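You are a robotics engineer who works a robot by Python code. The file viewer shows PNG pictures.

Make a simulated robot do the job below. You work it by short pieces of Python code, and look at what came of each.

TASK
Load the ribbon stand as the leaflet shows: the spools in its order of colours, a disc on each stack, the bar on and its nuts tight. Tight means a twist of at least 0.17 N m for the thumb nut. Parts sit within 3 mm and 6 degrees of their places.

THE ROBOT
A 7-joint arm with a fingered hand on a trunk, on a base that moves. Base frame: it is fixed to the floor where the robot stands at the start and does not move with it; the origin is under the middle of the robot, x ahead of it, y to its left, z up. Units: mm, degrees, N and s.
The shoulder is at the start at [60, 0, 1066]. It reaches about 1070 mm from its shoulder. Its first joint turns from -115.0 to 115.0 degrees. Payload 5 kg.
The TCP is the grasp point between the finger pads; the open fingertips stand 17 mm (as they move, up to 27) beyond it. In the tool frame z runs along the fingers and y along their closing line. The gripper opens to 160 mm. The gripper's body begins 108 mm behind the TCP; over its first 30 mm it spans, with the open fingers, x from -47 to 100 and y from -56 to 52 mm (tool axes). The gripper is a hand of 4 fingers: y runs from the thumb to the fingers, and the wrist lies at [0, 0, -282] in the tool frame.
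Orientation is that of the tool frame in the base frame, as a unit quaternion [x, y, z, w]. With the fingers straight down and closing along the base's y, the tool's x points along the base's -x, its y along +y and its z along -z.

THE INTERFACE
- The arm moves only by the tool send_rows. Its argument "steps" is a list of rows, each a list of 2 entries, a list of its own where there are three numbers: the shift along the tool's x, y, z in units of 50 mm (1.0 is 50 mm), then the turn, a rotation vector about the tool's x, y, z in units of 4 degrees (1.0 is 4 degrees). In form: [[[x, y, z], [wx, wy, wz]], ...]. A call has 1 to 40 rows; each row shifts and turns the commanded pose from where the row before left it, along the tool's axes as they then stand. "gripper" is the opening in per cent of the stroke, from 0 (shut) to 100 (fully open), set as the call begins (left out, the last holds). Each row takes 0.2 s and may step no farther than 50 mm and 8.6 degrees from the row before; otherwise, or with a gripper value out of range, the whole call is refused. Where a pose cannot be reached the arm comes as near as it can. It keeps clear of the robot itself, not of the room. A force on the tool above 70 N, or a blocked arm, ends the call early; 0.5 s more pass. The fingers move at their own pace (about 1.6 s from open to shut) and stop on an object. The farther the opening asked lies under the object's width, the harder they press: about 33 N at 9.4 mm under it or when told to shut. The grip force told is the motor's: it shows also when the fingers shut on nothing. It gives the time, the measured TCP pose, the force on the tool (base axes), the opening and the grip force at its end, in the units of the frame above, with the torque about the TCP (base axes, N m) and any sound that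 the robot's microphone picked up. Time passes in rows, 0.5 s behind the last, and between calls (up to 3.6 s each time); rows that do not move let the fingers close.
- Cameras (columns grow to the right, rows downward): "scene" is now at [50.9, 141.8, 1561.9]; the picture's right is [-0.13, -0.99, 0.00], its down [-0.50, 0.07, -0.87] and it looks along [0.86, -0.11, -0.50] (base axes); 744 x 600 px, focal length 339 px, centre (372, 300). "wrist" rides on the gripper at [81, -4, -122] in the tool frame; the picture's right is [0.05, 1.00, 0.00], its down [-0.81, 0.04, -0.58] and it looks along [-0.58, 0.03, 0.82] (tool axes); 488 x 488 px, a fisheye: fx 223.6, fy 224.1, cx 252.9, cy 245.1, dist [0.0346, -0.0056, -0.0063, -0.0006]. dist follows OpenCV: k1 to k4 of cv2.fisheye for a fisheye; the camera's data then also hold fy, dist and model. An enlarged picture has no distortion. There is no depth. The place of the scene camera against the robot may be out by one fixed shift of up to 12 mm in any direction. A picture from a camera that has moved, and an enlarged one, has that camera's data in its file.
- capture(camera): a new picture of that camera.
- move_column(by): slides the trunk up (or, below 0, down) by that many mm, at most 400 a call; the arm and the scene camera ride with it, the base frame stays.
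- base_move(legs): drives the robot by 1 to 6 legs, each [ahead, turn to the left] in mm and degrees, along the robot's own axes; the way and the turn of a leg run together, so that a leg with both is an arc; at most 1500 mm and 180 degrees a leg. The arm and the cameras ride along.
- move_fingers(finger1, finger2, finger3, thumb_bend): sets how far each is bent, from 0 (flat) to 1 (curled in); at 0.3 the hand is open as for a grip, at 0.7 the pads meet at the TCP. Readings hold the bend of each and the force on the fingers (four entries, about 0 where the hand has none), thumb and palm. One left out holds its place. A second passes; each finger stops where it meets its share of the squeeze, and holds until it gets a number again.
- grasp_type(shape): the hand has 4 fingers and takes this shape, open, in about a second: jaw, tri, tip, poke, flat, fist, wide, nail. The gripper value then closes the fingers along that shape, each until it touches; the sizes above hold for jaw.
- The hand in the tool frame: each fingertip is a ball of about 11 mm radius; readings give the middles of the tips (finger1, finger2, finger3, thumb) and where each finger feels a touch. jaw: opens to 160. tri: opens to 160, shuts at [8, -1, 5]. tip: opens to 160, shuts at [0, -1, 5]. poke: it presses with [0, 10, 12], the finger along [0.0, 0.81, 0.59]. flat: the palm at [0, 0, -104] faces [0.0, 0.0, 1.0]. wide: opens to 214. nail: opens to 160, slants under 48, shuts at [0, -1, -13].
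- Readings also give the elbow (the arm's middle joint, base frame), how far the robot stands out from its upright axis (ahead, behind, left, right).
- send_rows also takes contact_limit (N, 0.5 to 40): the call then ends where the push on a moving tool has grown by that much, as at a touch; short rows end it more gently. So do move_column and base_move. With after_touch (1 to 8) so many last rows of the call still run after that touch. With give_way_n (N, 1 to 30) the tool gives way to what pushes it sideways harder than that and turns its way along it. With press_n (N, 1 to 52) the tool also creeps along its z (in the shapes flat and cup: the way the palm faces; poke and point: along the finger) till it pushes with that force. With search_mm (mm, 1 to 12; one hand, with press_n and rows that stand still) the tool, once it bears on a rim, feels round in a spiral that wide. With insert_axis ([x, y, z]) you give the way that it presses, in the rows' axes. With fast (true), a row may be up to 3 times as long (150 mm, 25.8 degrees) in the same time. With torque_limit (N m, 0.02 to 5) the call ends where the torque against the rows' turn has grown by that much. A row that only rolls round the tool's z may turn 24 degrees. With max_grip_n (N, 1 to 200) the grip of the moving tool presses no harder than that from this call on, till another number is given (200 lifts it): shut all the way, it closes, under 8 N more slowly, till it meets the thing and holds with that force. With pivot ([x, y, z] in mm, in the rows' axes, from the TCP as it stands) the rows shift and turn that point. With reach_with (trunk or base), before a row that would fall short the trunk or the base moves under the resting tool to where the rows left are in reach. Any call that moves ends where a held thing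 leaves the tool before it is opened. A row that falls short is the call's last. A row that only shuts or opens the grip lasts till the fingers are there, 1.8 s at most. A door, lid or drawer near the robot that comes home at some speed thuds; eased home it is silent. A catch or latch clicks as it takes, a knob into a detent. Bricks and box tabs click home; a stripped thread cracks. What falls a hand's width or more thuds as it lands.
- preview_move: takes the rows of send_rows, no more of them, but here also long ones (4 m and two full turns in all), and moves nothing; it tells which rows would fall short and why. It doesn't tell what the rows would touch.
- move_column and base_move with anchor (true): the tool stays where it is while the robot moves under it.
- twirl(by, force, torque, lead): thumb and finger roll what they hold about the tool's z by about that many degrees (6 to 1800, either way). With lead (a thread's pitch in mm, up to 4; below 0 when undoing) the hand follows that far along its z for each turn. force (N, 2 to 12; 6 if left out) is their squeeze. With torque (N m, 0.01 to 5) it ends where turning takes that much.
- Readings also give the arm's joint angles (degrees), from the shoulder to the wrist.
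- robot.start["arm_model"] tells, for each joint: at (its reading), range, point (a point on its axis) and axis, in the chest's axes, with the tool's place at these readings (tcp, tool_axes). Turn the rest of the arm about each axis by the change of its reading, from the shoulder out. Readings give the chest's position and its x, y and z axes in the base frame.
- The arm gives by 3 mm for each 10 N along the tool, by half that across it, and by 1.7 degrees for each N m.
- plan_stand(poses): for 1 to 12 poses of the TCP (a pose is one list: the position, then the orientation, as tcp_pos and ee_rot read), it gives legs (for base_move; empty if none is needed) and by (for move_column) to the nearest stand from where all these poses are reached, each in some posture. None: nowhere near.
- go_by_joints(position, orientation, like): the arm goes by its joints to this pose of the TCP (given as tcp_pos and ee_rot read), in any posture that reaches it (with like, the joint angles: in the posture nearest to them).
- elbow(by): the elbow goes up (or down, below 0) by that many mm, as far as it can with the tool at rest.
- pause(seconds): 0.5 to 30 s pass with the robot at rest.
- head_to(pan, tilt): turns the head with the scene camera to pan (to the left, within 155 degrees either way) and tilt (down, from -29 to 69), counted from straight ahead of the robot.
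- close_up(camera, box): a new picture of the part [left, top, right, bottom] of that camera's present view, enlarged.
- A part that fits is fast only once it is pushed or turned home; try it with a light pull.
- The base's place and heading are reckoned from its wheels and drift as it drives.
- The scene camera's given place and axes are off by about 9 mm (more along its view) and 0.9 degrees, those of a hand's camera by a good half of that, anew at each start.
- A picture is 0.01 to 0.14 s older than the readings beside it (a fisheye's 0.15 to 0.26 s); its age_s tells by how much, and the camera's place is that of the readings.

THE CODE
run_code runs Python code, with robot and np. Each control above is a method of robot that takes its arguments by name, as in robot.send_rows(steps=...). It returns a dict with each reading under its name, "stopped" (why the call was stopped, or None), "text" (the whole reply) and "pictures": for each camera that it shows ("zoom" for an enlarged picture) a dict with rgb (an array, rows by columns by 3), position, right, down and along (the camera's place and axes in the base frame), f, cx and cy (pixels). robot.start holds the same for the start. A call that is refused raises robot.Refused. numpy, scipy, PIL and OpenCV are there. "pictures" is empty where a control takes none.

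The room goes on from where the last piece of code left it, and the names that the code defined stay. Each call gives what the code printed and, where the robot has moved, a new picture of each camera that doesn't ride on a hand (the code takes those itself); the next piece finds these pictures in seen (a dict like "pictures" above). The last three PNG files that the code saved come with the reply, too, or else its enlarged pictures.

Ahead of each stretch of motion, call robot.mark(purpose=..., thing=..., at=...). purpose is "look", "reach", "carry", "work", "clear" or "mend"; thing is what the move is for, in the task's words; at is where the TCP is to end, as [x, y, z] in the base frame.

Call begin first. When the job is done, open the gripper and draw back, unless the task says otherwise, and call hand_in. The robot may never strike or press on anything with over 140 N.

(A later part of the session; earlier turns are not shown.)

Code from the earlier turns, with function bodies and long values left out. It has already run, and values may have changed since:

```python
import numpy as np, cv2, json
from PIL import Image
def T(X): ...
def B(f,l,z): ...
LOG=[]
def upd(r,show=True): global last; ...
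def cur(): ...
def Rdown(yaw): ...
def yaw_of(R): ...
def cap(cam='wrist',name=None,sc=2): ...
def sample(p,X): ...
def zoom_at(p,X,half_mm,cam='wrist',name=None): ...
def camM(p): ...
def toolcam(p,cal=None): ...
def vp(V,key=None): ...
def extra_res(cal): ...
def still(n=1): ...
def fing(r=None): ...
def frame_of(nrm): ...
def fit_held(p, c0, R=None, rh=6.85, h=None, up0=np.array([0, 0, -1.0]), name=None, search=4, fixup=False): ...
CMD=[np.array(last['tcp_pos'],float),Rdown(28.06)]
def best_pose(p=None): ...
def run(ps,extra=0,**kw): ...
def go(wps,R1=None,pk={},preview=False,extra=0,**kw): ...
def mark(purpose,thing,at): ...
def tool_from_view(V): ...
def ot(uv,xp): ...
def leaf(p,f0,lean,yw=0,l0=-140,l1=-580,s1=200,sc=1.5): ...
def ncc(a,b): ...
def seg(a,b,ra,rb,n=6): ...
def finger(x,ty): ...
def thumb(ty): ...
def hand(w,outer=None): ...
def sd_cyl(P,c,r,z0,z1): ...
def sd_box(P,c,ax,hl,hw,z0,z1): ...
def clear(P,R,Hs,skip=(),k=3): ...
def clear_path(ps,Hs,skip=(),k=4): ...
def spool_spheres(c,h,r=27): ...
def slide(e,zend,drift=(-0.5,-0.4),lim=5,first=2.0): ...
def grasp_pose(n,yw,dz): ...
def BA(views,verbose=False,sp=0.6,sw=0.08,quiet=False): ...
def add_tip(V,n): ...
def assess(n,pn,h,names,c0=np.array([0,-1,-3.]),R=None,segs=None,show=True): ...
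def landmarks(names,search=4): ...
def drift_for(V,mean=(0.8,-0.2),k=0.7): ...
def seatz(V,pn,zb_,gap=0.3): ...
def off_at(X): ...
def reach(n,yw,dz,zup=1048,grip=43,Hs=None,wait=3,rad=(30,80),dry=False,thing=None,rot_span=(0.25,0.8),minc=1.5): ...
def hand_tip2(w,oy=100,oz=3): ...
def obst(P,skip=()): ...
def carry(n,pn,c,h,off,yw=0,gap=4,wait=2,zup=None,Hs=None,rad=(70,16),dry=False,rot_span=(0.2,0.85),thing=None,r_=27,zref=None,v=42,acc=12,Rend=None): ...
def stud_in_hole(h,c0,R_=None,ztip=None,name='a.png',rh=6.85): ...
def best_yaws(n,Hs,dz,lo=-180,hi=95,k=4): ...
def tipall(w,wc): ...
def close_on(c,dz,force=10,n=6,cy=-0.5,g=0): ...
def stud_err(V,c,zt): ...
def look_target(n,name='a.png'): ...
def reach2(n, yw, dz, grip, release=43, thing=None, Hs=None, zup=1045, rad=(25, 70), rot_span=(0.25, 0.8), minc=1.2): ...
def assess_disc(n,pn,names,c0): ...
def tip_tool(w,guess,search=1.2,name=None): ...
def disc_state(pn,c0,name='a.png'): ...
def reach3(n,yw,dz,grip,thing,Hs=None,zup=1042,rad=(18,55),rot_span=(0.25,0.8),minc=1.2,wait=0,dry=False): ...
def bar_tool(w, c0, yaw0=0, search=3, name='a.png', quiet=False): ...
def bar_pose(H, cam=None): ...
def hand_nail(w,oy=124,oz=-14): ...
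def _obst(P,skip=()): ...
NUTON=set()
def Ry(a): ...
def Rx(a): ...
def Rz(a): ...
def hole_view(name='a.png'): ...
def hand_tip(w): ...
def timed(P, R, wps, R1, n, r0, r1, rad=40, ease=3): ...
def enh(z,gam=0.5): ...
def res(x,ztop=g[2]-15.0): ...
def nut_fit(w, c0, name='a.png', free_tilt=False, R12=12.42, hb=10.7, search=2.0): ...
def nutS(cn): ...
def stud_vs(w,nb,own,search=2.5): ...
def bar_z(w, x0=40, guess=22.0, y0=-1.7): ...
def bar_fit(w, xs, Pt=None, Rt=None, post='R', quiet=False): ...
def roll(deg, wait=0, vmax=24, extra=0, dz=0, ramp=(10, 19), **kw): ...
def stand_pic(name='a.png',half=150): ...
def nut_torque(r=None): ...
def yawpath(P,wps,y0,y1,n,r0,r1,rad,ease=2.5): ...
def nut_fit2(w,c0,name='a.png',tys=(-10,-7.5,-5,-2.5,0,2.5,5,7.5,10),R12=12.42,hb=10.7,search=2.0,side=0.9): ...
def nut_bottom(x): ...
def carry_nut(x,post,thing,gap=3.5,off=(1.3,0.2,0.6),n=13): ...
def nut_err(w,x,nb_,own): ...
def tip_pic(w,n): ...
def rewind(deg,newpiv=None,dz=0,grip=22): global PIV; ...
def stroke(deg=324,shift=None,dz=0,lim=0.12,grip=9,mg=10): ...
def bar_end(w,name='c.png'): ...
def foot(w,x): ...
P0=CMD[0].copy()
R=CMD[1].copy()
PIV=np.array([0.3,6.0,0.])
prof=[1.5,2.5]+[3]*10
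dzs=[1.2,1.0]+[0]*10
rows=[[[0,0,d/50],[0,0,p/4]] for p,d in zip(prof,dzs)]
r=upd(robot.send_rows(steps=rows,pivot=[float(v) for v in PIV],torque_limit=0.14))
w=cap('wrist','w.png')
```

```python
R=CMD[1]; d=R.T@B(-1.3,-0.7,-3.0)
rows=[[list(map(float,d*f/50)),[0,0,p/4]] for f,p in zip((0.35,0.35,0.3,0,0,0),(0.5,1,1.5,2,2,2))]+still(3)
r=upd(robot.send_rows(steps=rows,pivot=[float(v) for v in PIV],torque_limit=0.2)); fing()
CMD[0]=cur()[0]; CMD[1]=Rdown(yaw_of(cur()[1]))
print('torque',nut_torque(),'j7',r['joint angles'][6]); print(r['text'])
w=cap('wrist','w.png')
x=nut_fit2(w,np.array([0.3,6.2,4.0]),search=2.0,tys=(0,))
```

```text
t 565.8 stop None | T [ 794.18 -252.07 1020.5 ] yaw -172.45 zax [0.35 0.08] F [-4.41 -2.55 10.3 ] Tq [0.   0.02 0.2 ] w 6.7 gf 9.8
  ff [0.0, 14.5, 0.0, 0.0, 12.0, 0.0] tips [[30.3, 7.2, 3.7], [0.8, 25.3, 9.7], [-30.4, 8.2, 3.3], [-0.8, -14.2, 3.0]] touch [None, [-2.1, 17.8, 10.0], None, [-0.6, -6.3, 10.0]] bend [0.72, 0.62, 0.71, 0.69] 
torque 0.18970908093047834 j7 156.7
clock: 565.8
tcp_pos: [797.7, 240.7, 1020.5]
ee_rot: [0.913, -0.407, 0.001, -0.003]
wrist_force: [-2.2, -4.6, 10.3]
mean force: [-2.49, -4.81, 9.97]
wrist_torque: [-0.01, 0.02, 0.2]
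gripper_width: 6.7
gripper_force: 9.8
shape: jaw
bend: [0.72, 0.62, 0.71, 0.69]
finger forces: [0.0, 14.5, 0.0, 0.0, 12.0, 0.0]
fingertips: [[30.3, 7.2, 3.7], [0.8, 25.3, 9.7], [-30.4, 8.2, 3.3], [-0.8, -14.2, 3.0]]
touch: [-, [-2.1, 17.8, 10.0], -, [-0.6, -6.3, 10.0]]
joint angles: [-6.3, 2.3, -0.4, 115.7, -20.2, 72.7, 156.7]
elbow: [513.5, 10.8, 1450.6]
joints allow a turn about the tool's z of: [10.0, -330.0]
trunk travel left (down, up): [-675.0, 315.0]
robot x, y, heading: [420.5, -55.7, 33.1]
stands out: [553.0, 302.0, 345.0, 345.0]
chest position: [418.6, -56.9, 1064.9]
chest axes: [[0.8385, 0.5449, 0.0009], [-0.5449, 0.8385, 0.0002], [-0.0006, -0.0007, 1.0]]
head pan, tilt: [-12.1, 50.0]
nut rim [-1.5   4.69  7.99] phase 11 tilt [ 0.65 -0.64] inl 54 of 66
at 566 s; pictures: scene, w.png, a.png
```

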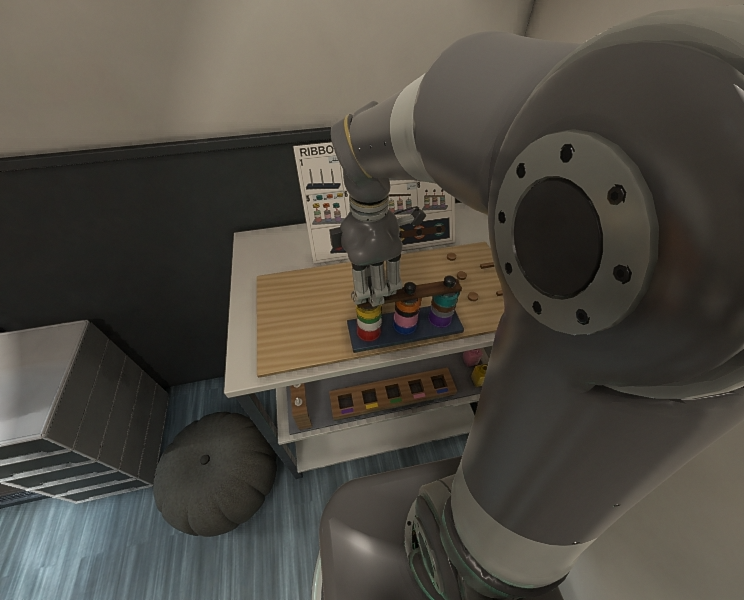

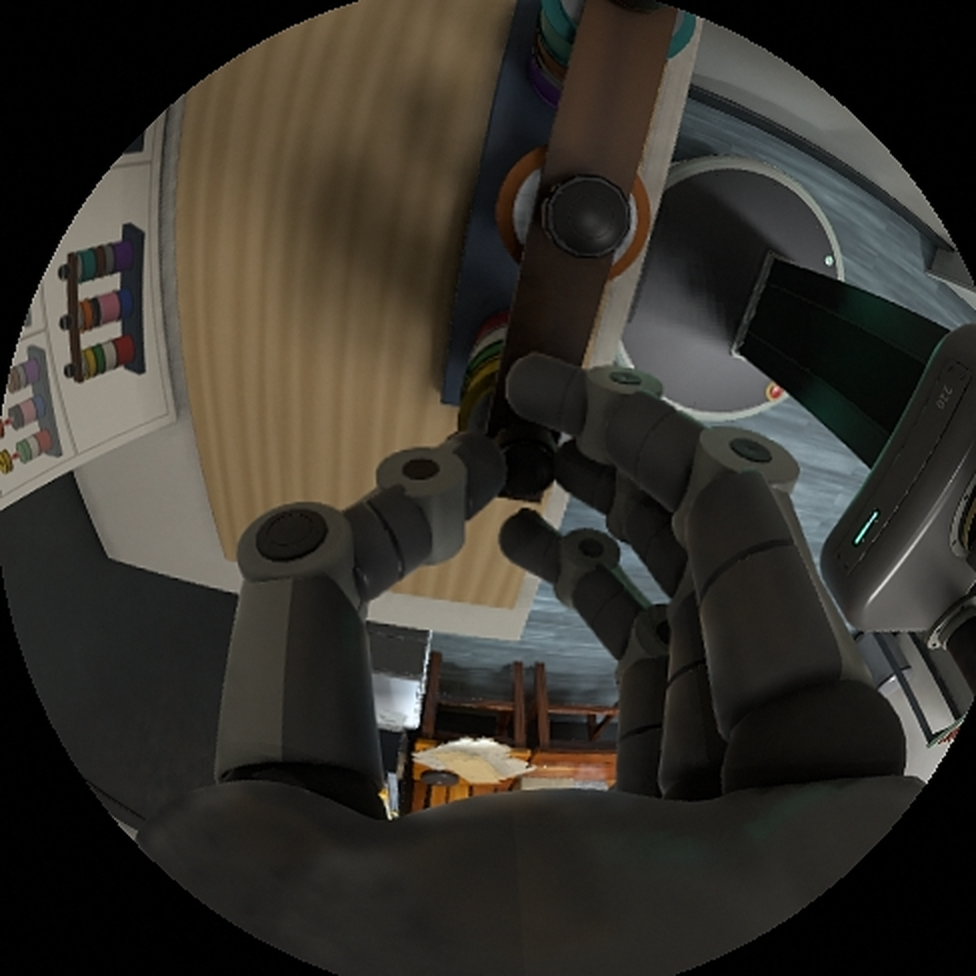

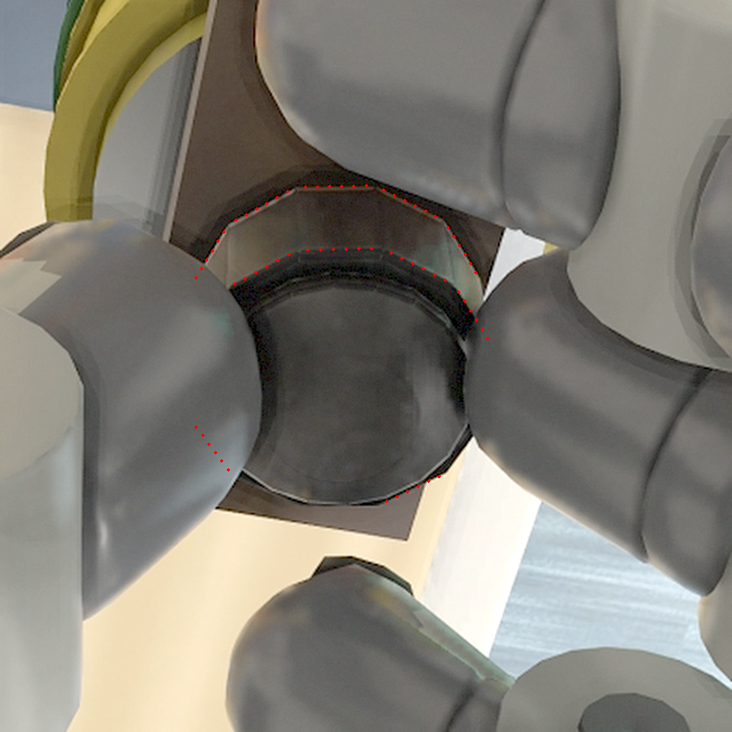

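```python
PIV=np.array([-1.0,4.0,0.])
r=rewind(35,[0.2,1.6,0],dz=2.0); fing()
CMD[0]=cur()[0]
w=cap('wrist','w.png')
x=nut_fit2(w,np.array([0.2,1.6,3.0]),search=3.0,tys=(0,))
for xs in ((-68,-45),(-60,-48)): bz=bar_fit(w,xs,post='L')
```

```text
t 566.5 stop None | T [ 794.42 -250.66 1018.6 ] yaw -172.56 zax [0.26 0.02] F [1.81 0.7  5.1 ] Tq [-0.01 -0.04  0.02] w 12.1 gf 0.1
   n 1 off [ 2.78  0.54 -1.9 ] [ 0.02 -0.26 -0.1 ] []
t 567.7 stop None | T [ 792.24 -249.77 1014.7 ] yaw -137.73 zax [0.16 0.01] F [ 0.3  -0.45  0.  ] Tq [-0.01  0.01  0.01] w 36.8 gf 0.1
   turned -35 j7 122.4 Tz 0.01 []
  ff [0.0, 0.0, 0.0, 0.1, 0.0, 0.0] tips [[30.1, 28.4, 5.8], [-0.1, 28.1, 6.3], [-29.8, 27.4, 5.9], [-0.7, -32.2, 4.2]] touch None bend [0.62, 0.61, 0.62, 0.61] 
nut rim [-1.97  3.08  2.05] phase 11 tilt [ 0.87 -0.27] inl 81 of 84
bar width seen 28.42 (mad 0.57) mid 2.49; top at tool z 18.51
bar width seen 28.62 (mad 1.16) mid 2.23; top at tool z 17.52
at 568 s; pictures: scene, w.png, a.png
```

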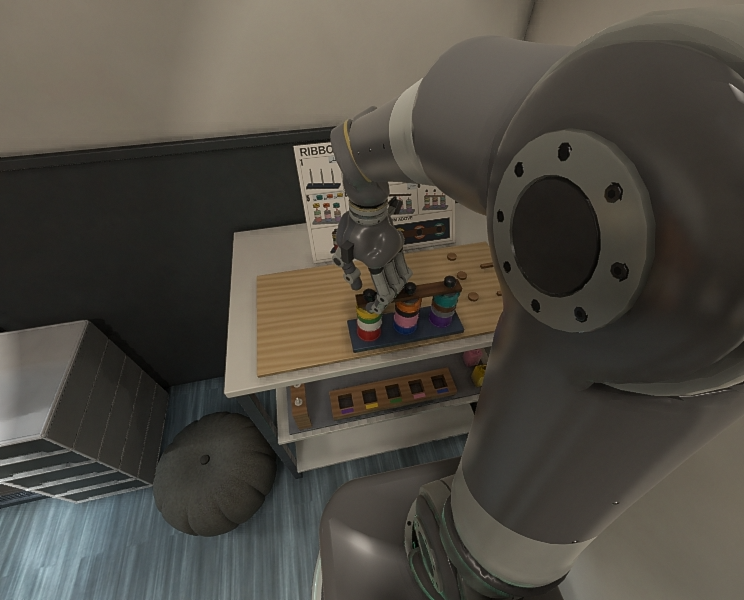

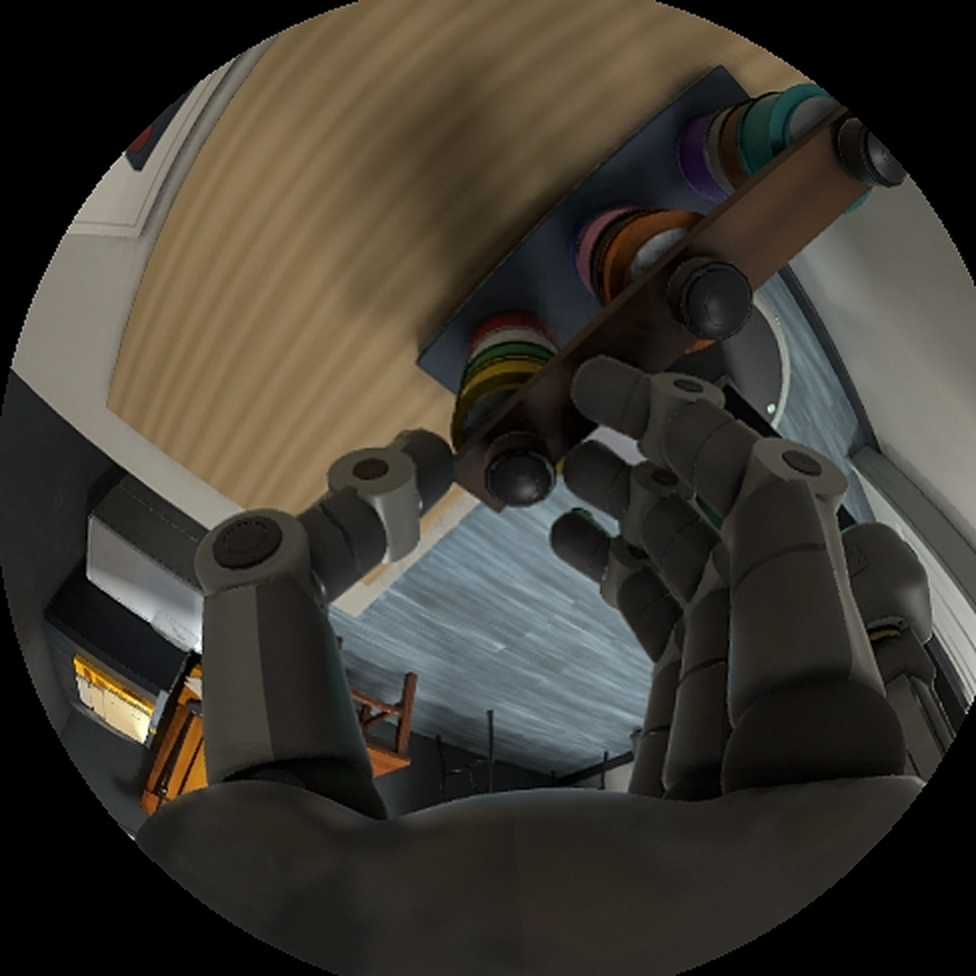

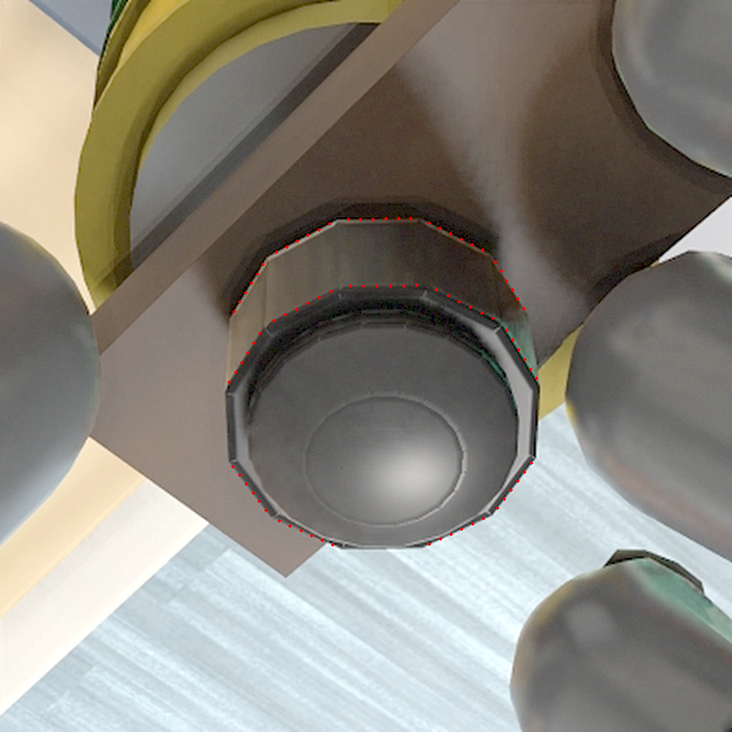

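```python
P0=CMD[0].copy(); R=CMD[1].copy()
r=run([(P0+R@np.array([-2.1*g,-2.3*f,-0.7*g]),R) for g,f in ((1,0),(1,0.05),(1,.3),(1,.6),(1,.85),(1,1))],gripper=0,max_grip_n=33); fing()
PIV=np.array([0.2,5.5,0.]); print('torque',nut_torque())
if np.linalg.norm(r['wrist_force'][:2])<4.2:
    r=roll(30,vmax=3,ramp=(),extra=2,torque_limit=0.30); fing()
    print('torque',nut_torque(),T(CMD[0]),yaw_of(CMD[1]))
w=cap('wrist','w.png')
x=nut_fit2(w,np.array([0.3,5.5,3.6]),search=2.0,tys=(0,))
```

```text
t 569.3 stop None | T [ 793.03 -246.67 1014.3 ] yaw -137.84 zax [0.24 0.1 ] F [-0.45 -0.3  -1.2 ] Tq [ 0.01 -0.02 -0.02] w 8.9 gf 28.5
   n 6 off [ 0.51 -0.01 -1.1 ] [ 0.1  -0.24 -0.39] []
  ff [0.0, 1.0, 0.0, 0.0, 0.9, 0.1] tips [[30.5, 7.8, 7.1], [0.1, 27.4, 6.8], [-29.9, 7.9, 7.1], [0.5, -18.9, 3.4]] touch [None, [-0.7, 17.8, 6.8], None, [-1.1, -6.6, 4.8]] bend [0.71, 0.61, 0.71, 0.67] 
torque -0.019462722779754398
t 571.9 stop stopped in row 8: the torque grew by the amount asked; the commanded pose is now the measured one | T [ 800.75 -250.26 1018.  ] yaw -157.89 zax [ 1.11 -0.28] F [ 5.91 -1.99 -0.3 ] Tq [ 0.02 -0.11  0.21] w 4.5 gf 33.2
   turned 20 j7 143.4 Tz 0.21 []
  ff [0.0, 18.6, 0.1, 0.0, 20.1, 0.0] tips [[29.9, -5.2, -0.8], [-0.7, 31.4, 8.7], [-29.0, -5.6, 0.2], [-0.2, -9.0, 1.1]] touch [None, [-1.5, 24.0, 7.8], None, [-1.4, -1.1, 6.9]] bend [0.76, 0.6, 0.77, 0.71] 
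torque 0.18669576302967383 [ 793.6  -248.25 1015.4 ] -157.5053996526913
nut rim [1.04 7.39 1.89] phase 15 tilt [-0.43 -1.07] inl 30 of 84
at 572 s; pictures: scene, w.png, a.png
```

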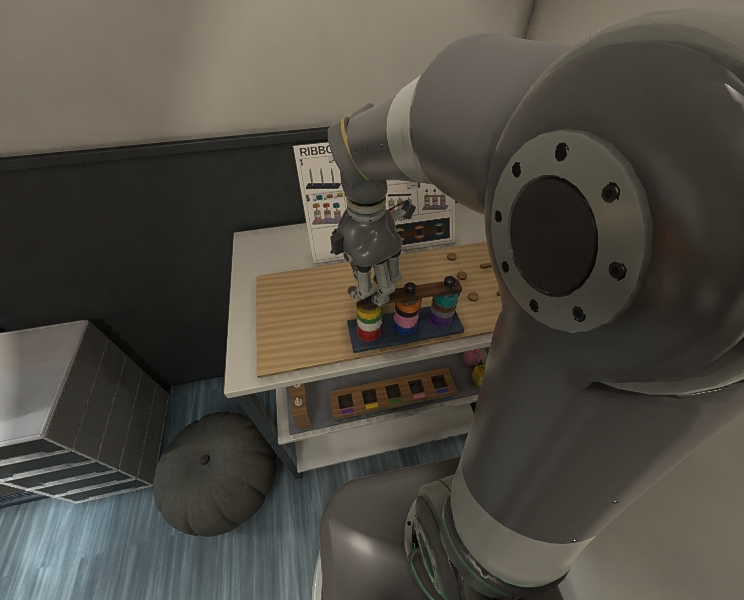

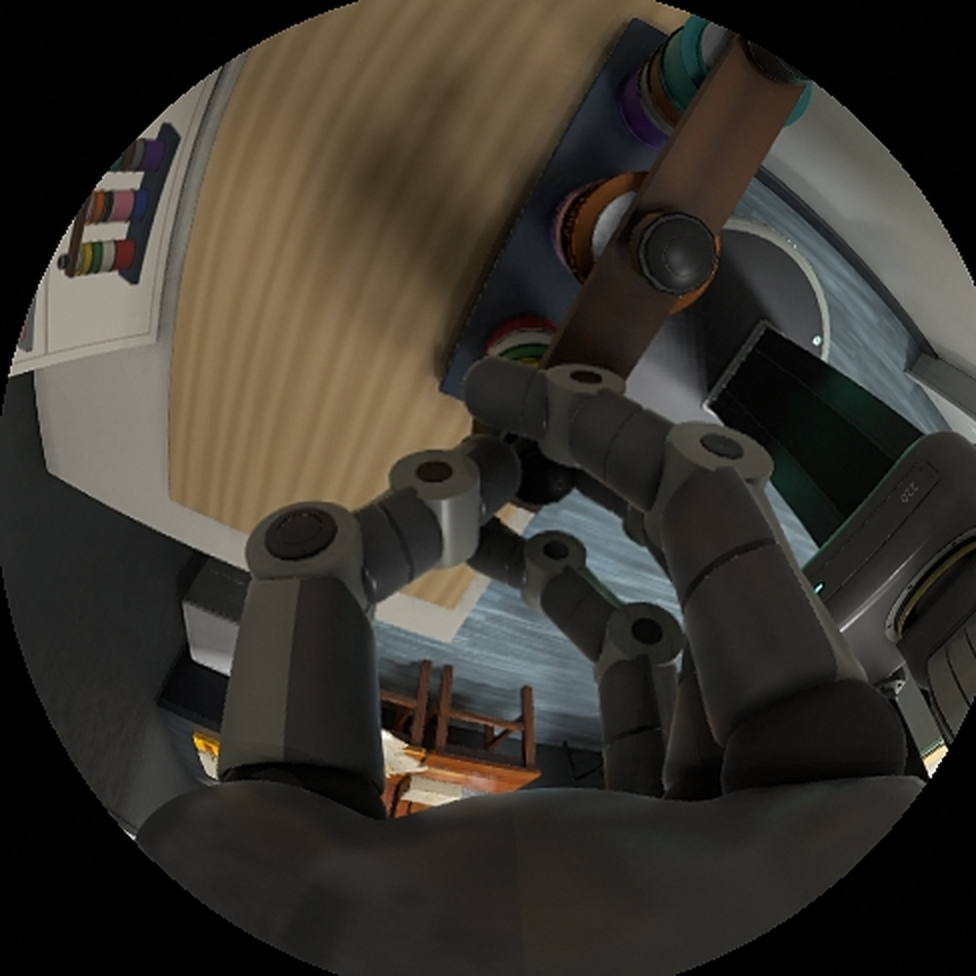

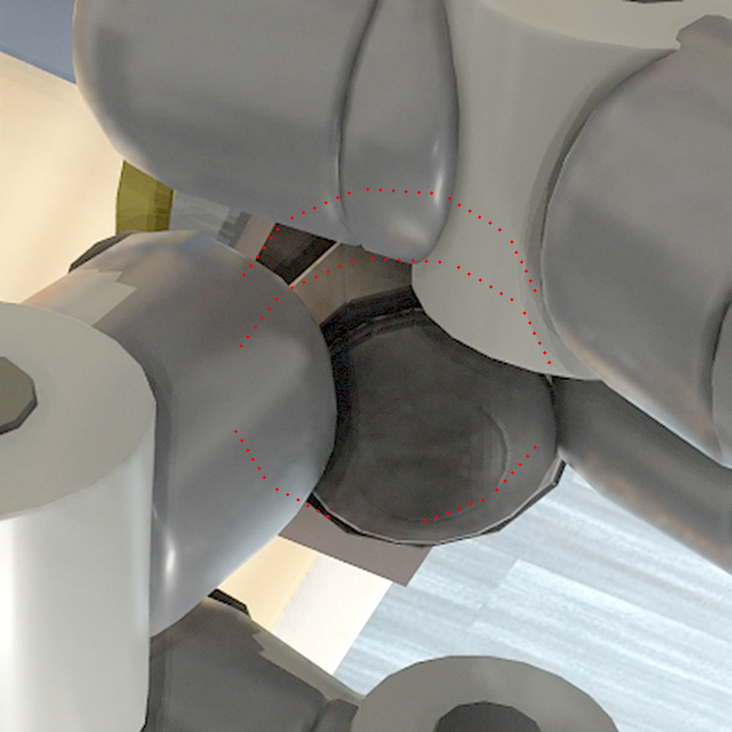

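```python
R=Rdown(yaw_of(cur()[1])); PIV=np.array([-1.4,11.4,0.]); d=R.T@B(1.5,-0.7,-0.5)
rows=[[list(map(float,d*f/50)),[0,0,p/4]] for f,p in zip((0.5,0.5,0,0,0,0),(1,1.5,2,2,2,1.5))]+still(2)
r=upd(robot.send_rows(steps=rows,pivot=[float(v) for v in PIV],torque_limit=0.2)); fing()
CMD[0]=cur()[0]; CMD[1]=Rdown(yaw_of(cur()[1]))
tc=[t for t in r['touch'] if t is not None]; PIV=np.r_[np.mean(tc,0)[:2],0]
print('PIV',PIV,'torque',nut_torque(),'j7',r['joint angles'][6]); print(r['text'])
w=cap('wrist','w.png')
```

```text
t 574.6 stop None | T [ 801.38 -252.88 1020.  ] yaw -167.72 zax [ 1.24 -0.41] F [ 2.77 -4.44  2.3 ] Tq [ 0.04 -0.24  0.22] w 0.2 gf 32.8
  ff [0.1, 20.2, 0.1, 0.1, 20.3, 0.0] tips [[29.7, -8.0, 0.1], [-0.7, 31.4, 8.7], [-30.0, -9.9, 0.1], [0.2, -5.5, 2.6]] touch [None, [-2.9, 24.0, 7.1], None, [-3.3, 0.5, 7.5]] bend [0.77, 0.6, 0.77, 0.72] 
PIV [-3.1  12.25  0.  ] torque 0.16505885577565815 j7 153.0
clock: 574.6
tcp_pos: [804.1, 244.1, 1020.0]
ee_rot: [0.929, -0.369, 0.009, -0.007]
wrist_force: [4.8, -2.1, 2.3]
mean force: [4.78, -2.4, 2.31]
wrist_torque: [0.17, -0.18, 0.22]
gripper_width: 0.2
gripper_force: 32.8
shape: jaw
bend: [0.77, 0.6, 0.77, 0.72]
finger forces: [0.1, 20.2, 0.1, 0.1, 20.3, 0.0]
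fingertips: [[29.7, -8.0, 0.1], [-0.7, 31.4, 8.7], [-30.0, -9.9, 0.1], [0.2, -5.5, 2.6]]
touch: [-, [-2.9, 24.0, 7.1], -, [-3.3, 0.5, 7.5]]
joint angles: [-6.4, 2.5, -0.3, 115.6, -20.4, 71.4, 153.0]
elbow: [513.0, 12.6, 1449.6]
joints allow a turn about the tool's z of: [20.0, -320.0]
trunk travel left (down, up): [-675.0, 315.0]
robot x, y, heading: [420.5, -55.7, 33.1]
stands out: [555.0, 302.0, 345.0, 345.0]
chest position: [418.7, -56.6, 1066.5]
chest axes: [[0.8385, 0.5449, -0.0001], [-0.5449, 0.8385, 0.0004], [0.0003, -0.0003, 1.0]]
head pan, tilt: [-12.1, 50.0]
at 575 s; pictures: scene, w.png
```

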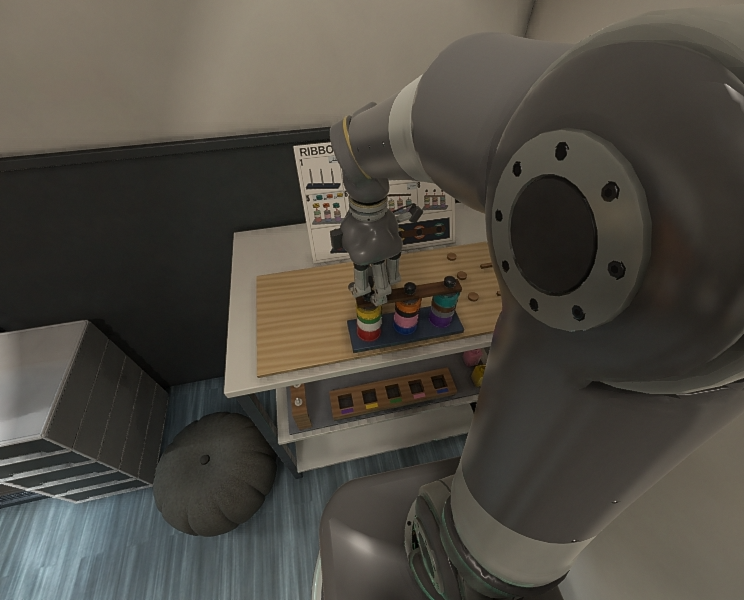

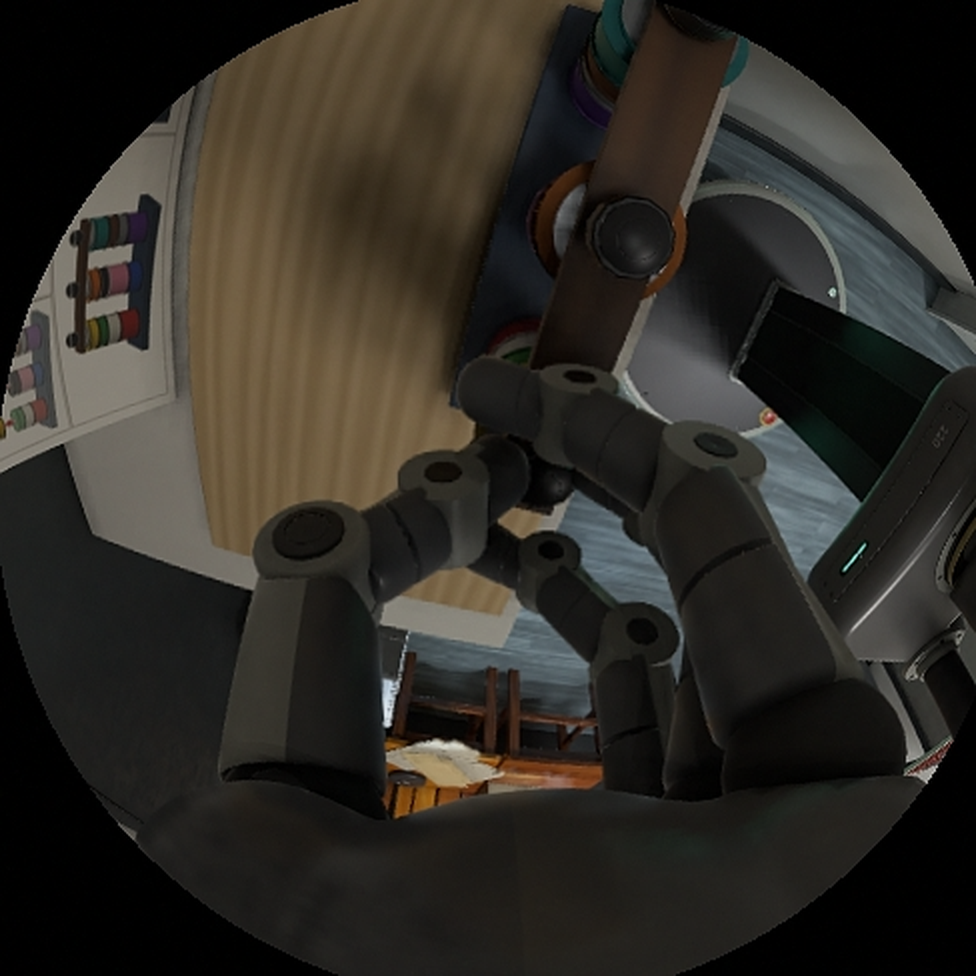

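```python
x=nut_fit2(w,np.array([-3.0,12.3,4.5]),search=2.0,tys=(0,))
tw=toolcam(w); z=zoom_at(tw,np.array([-3.0,12.3,7.5]),18)
Image.fromarray(enh(z)).resize((976,976),Image.LANCZOS).save('b.png')
import glob,os
print(os.getcwd(), sorted(glob.glob('*wrist*'))[-14:], w.keys())
```

```text
nut rim [-4.38 11.29  5.58] phase 14 tilt [-0.41 -2.96] inl 34 of 84
/workdir/runs/start0 [] dict_keys(['position', 'right', 'down', 'along', 'f', 'cx', 'cy', 'fy', 'dist', 'model', 'age_s', 'rgb'])
at 575 s; pictures: a.png, b.png
```

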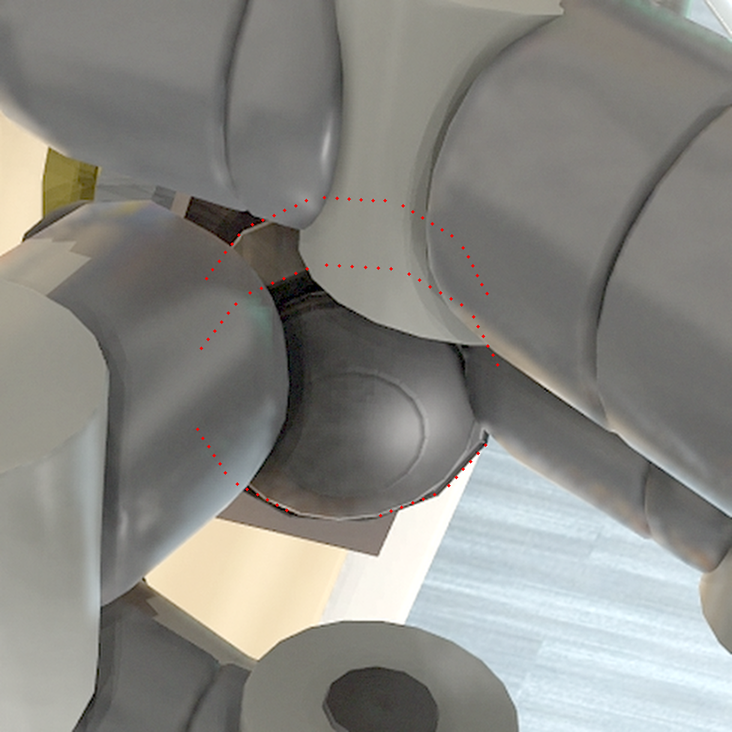

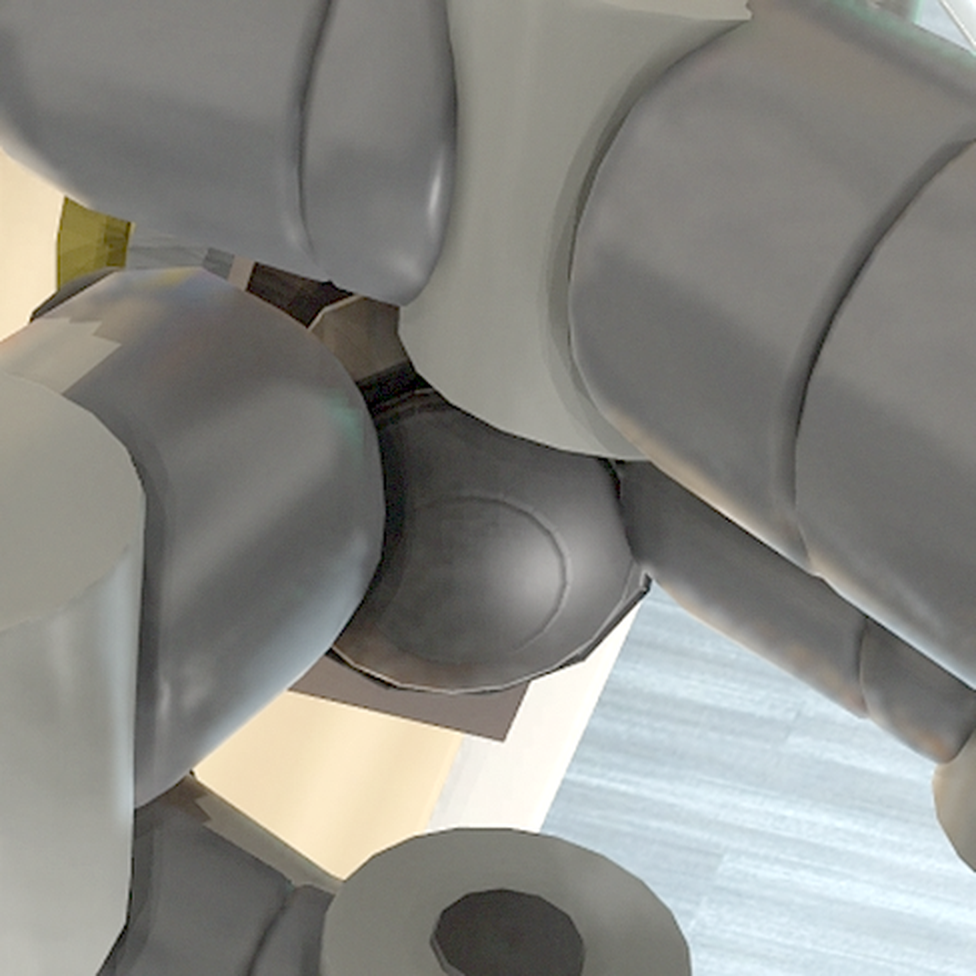

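```python
PIV=np.array([-3.5,11.8,0.]); d=np.array([-1.4,0,0.8])
rows=[[list(map(float,d*f/50)),[0,0,p/4]] for f,p in zip((0.5,0.5,0,0,0,0),(1,2,2,2,2,2))]+still(1)
r=upd(robot.send_rows(steps=rows,pivot=[float(v) for v in PIV],torque_limit=0.2)); fing()
CMD[0]=cur()[0]; CMD[1]=Rdown(yaw_of(cur()[1]))
tc=[t for t in r['touch'] if t is not None]; PIV=np.r_[np.mean(tc,0)[:2],0]
print('PIV',PIV,'torque',nut_torque(),'j7',r['joint angles'][6]); print(r['text'])
w=cap('wrist','w.png')
x=nut_fit2(w,np.r_[PIV[:2],5.0],search=2.0,tys=(0,))
```

```text
t 576.2 stop None | T [ 799.47 -255.32 1020.1 ] yaw -178.81 zax [ 1.14 -0.43] F [-0.64 -6.59  8.1 ] Tq [-0.07 -0.11  0.34] w 0.1 gf 31.3
  ff [0.1, 21.3, 0.0, 0.0, 21.3, 0.1] tips [[29.8, -9.1, 0.1], [0.5, 29.7, 6.5], [-30.0, -9.9, 0.1], [-0.2, -6.6, 2.2]] touch [None, [-1.4, 23.2, 8.9], None, [-1.9, -0.2, 9.7]] bend [0.77, 0.6, 0.77, 0.71] 
PIV [-1.65 11.5   0.  ] torque 0.2630830719125613 j7 163.6
clock: 576.2
tcp_pos: [803.9, 241.0, 1020.1]
ee_rot: [0.889, -0.457, 0.008, -0.007]
wrist_force: [3.2, -5.8, 8.1]
wrist_torque: [0.01, -0.13, 0.34]
gripper_width: 0.1
gripper_force: 31.3
shape: jaw
bend: [0.77, 0.6, 0.77, 0.71]
finger forces: [0.1, 21.3, 0.0, 0.0, 21.3, 0.1]
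fingertips: [[29.8, -9.1, 0.1], [0.5, 29.7, 6.5], [-30.0, -9.9, 0.1], [-0.2, -6.6, 2.2]]
touch: [-, [-1.4, 23.2, 8.9], -, [-1.9, -0.2, 9.7]]
joint angles: [-6.5, 2.3, -0.8, 115.7, -20.4, 71.6, 163.6]
elbow: [513.4, 11.3, 1450.5]
joints allow a turn about the tool's z of: [0.0, -330.0]
trunk travel left (down, up): [-675.0, 315.0]
robot x, y, heading: [420.5, -55.7, 33.1]
stands out: [552.0, 302.0, 345.0, 345.0]
chest position: [419.7, -56.7, 1067.0]
chest axes: [[0.8385, 0.5449, 0.0002], [-0.5449, 0.8385, 0.0006], [0.0001, -0.0006, 1.0]]
head pan, tilt: [-12.0, 50.0]
nut rim [-4.5  10.94  7.23] phase 7 tilt [ 1.49 -0.06] inl 29 of 66
at 576 s; pictures: scene, w.png, a.png
```

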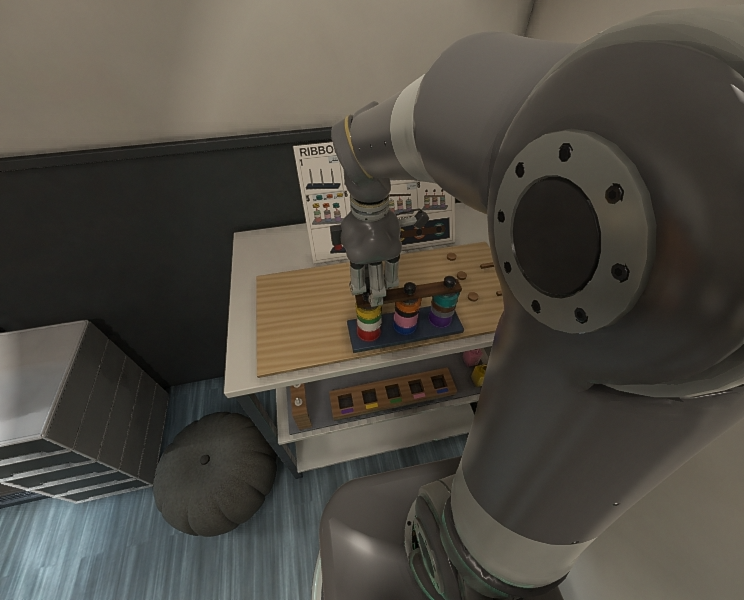

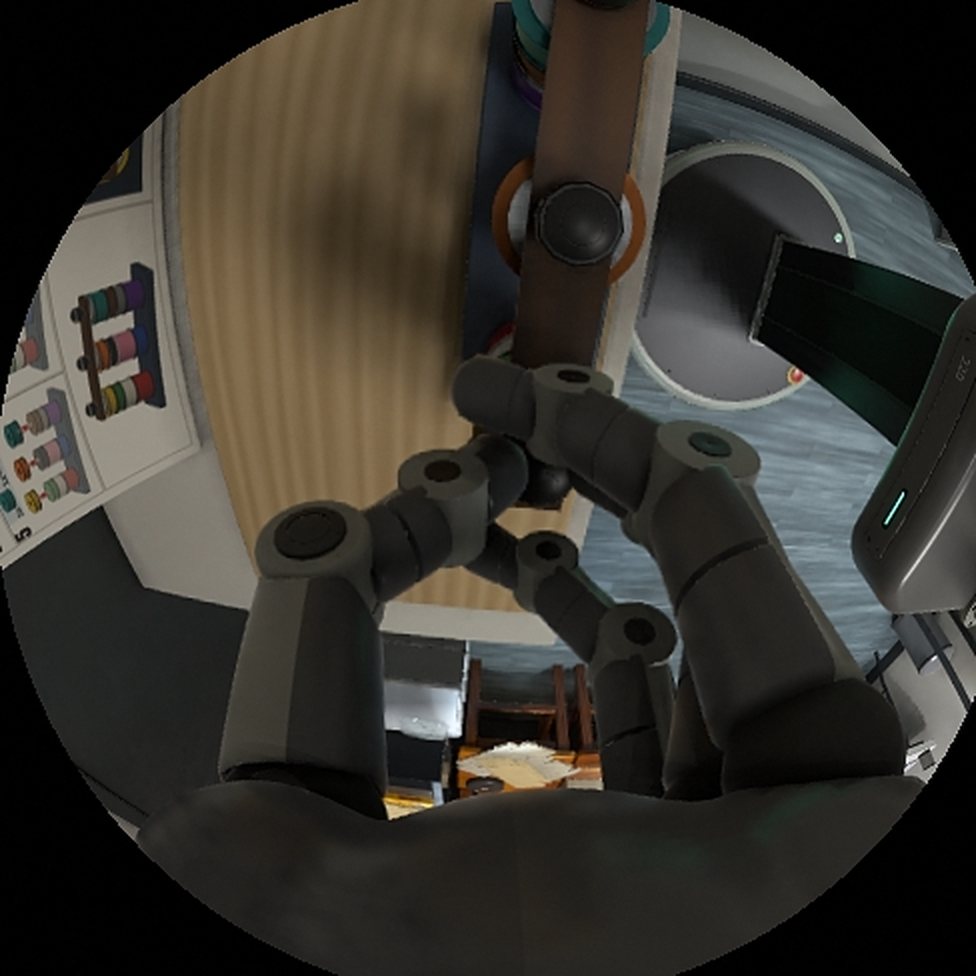

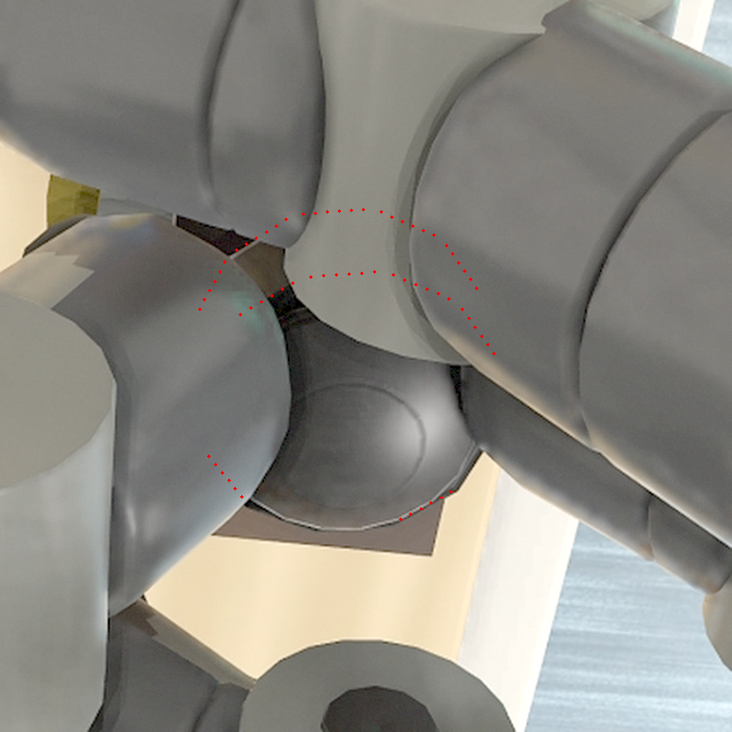

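```python
NUTON.add('L')
P0=cur()[0].copy(); R=Rdown(yaw_of(cur()[1])); CMD[0]=P0.copy(); CMD[1]=R
end=P0+B(-70,60,125)
mark('clear','ribbon stand',end)
wp=[B(0,0,0),B(0,0,6),B(0,0,22),B(-2,2,46),B(-14,12,74),B(-35,30,100),B(-56,48,117),B(-67,57,123.5),B(-70,60,125)]
r=run([(P0+d,R) for d in wp],gripper=50); fing(); print(r['text'])
w=cap('wrist','w.png')
zs=stand_pic('a.png')
```

```text
t 580.5 stop None | T [ 725.   -191.85 1140.5 ] yaw -179.32 zax [ 0.83 -0.34] F [-0.17 -0.25  0.  ] Tq [0.01 0.03 0.01] w 79.6 gf 0.0
   n 9 off [-4.46  3.47 -4.6 ] [-0.33 -0.83 -0.52] []
  ff [0.0, 0.0, 0.1, 0.0, 0.0, 0.1] tips [[30.3, 49.9, 5.6], [0.1, 51.0, 6.4], [-30.5, 49.7, 5.8], [0.4, -51.9, 4.0]] touch None bend [0.5, 0.5, 0.5, 0.5] 
clock: 580.5
tcp_pos: [706.6, 251.3, 1140.5]
ee_rot: [0.887, -0.461, 0.006, -0.005]
wrist_force: [0.0, -0.3, 0.0]
wrist_torque: [-0.01, 0.03, 0.01]
gripper_width: 79.6
gripper_force: 0.0
shape: jaw
bend: [0.5, 0.5, 0.5, 0.5]
finger forces: [0.0, 0.0, 0.1, 0.0, 0.0, 0.1]
fingertips: [[30.3, 49.9, 5.6], [0.1, 51.0, 6.4], [-30.5, 49.7, 5.8], [0.4, -51.9, 4.0]]
joint angles: [-10.7, -10.8, 5.1, 111.1, -28.1, 94.5, 165.2]
elbow: [440.5, -44.7, 1453.0]
joints allow a turn about the tool's z of: [10.0, -350.0]
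trunk travel left (down, up): [-675.0, 315.0]
robot x, y, heading: [420.5, -55.7, 33.1]
stands out: [502.0, 302.0, 345.0, 345.0]
chest position: [419.4, -55.9, 1066.2]
chest axes: [[0.8385, 0.5449, 0.0], [-0.5449, 0.8385, -0.0001], [0.0, 0.0001, 1.0]]
head pan, tilt: [-12.1, 50.0]
at 580 s; pictures: scene, w.png, a.png
```

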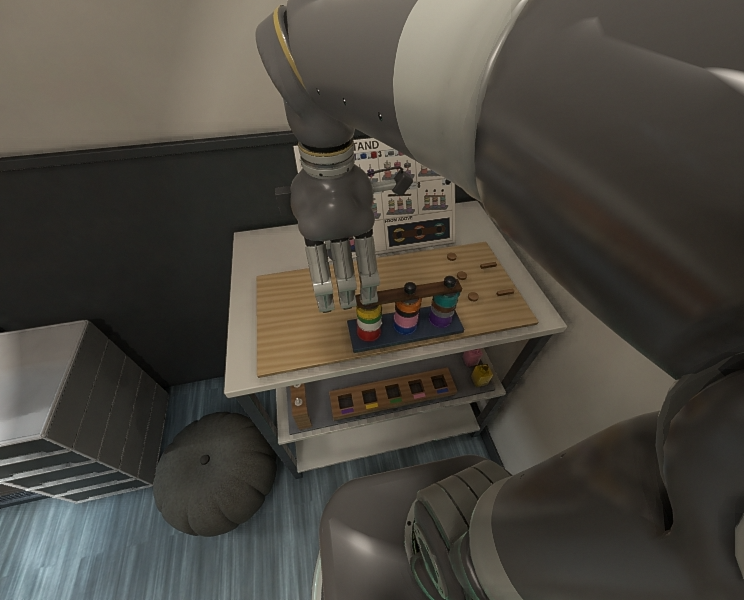

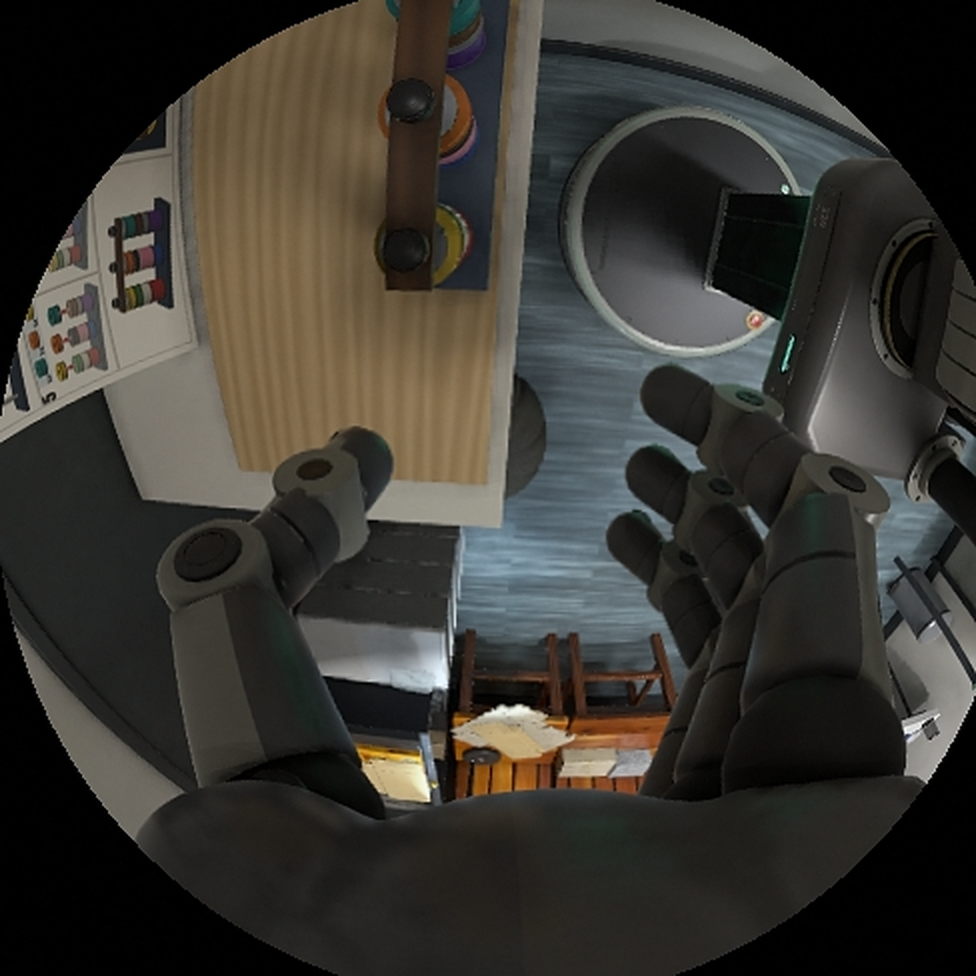

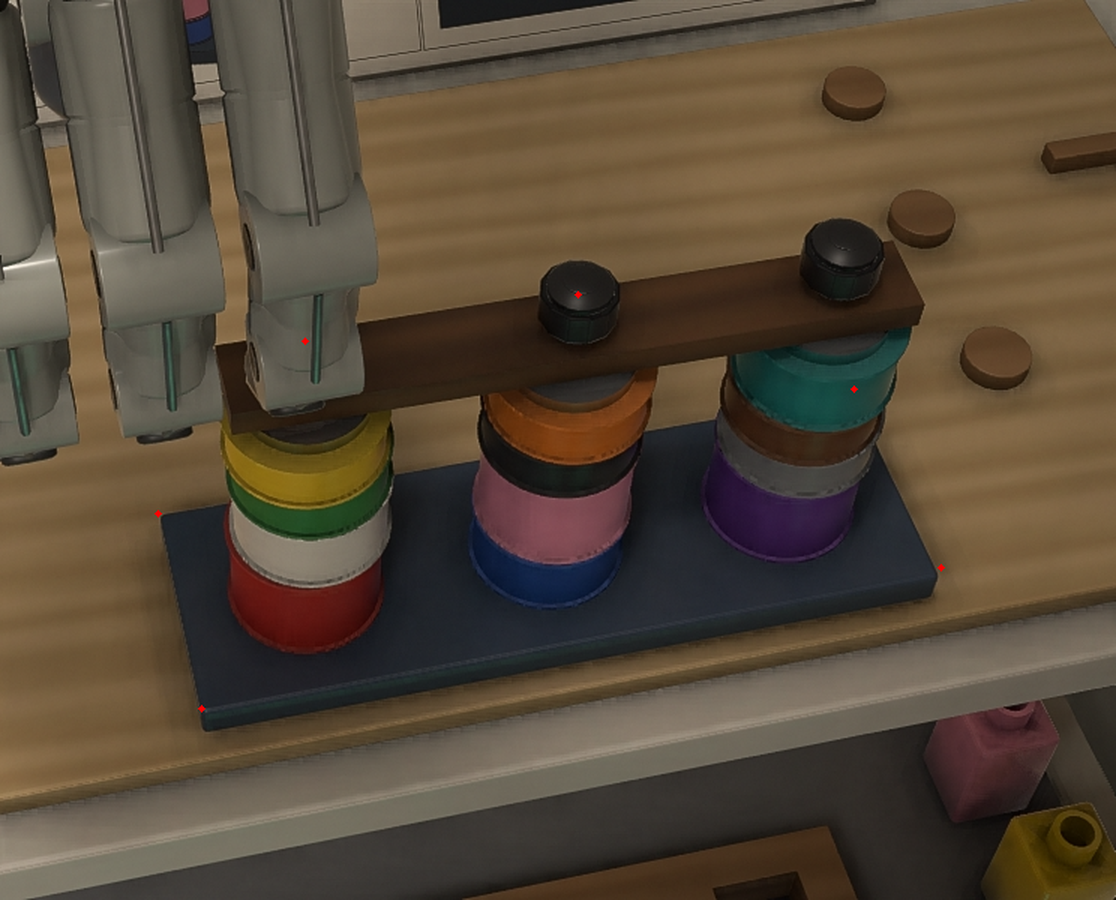

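```python
z1=robot.close_up(camera='wrist',box=[160,25,270,160])['pictures']['zoom']
z2=robot.close_up(camera='wrist',box=[35,85,110,165])['pictures']['zoom']
a=Image.fromarray(enh(z1)).resize((640,640),Image.LANCZOS); b=Image.fromarray(enh(z2)).rotate(-90).resize((640,640),Image.LANCZOS)
im=Image.new('RGB',(1280,640)); im.paste(a,(0,0)); im.paste(b,(640,0)); im.save('a.png')
z3=robot.close_up(camera='scene',box=[220,130,580,480])['pictures']['zoom']
Image.fromarray(z3['rgb']).resize((1116,900),Image.LANCZOS).save('b.png')
print([ (r_['clock'],k,r_[k]) for r_ in LOG for k in r_ if ('heard' in k or 'sound' in k) and r_[k]])
print([ (r_['clock'],l) for r_ in LOG for l in r_.get('text','').split('\n') if any(s in l.lower() for s in ('crack','thud','click','heard','sound'))])
```

```text
[(254.3, 'heard', 'thud')]
[(254.3, 'heard: thud')]
at 580 s; pictures: a.png, b.png
```

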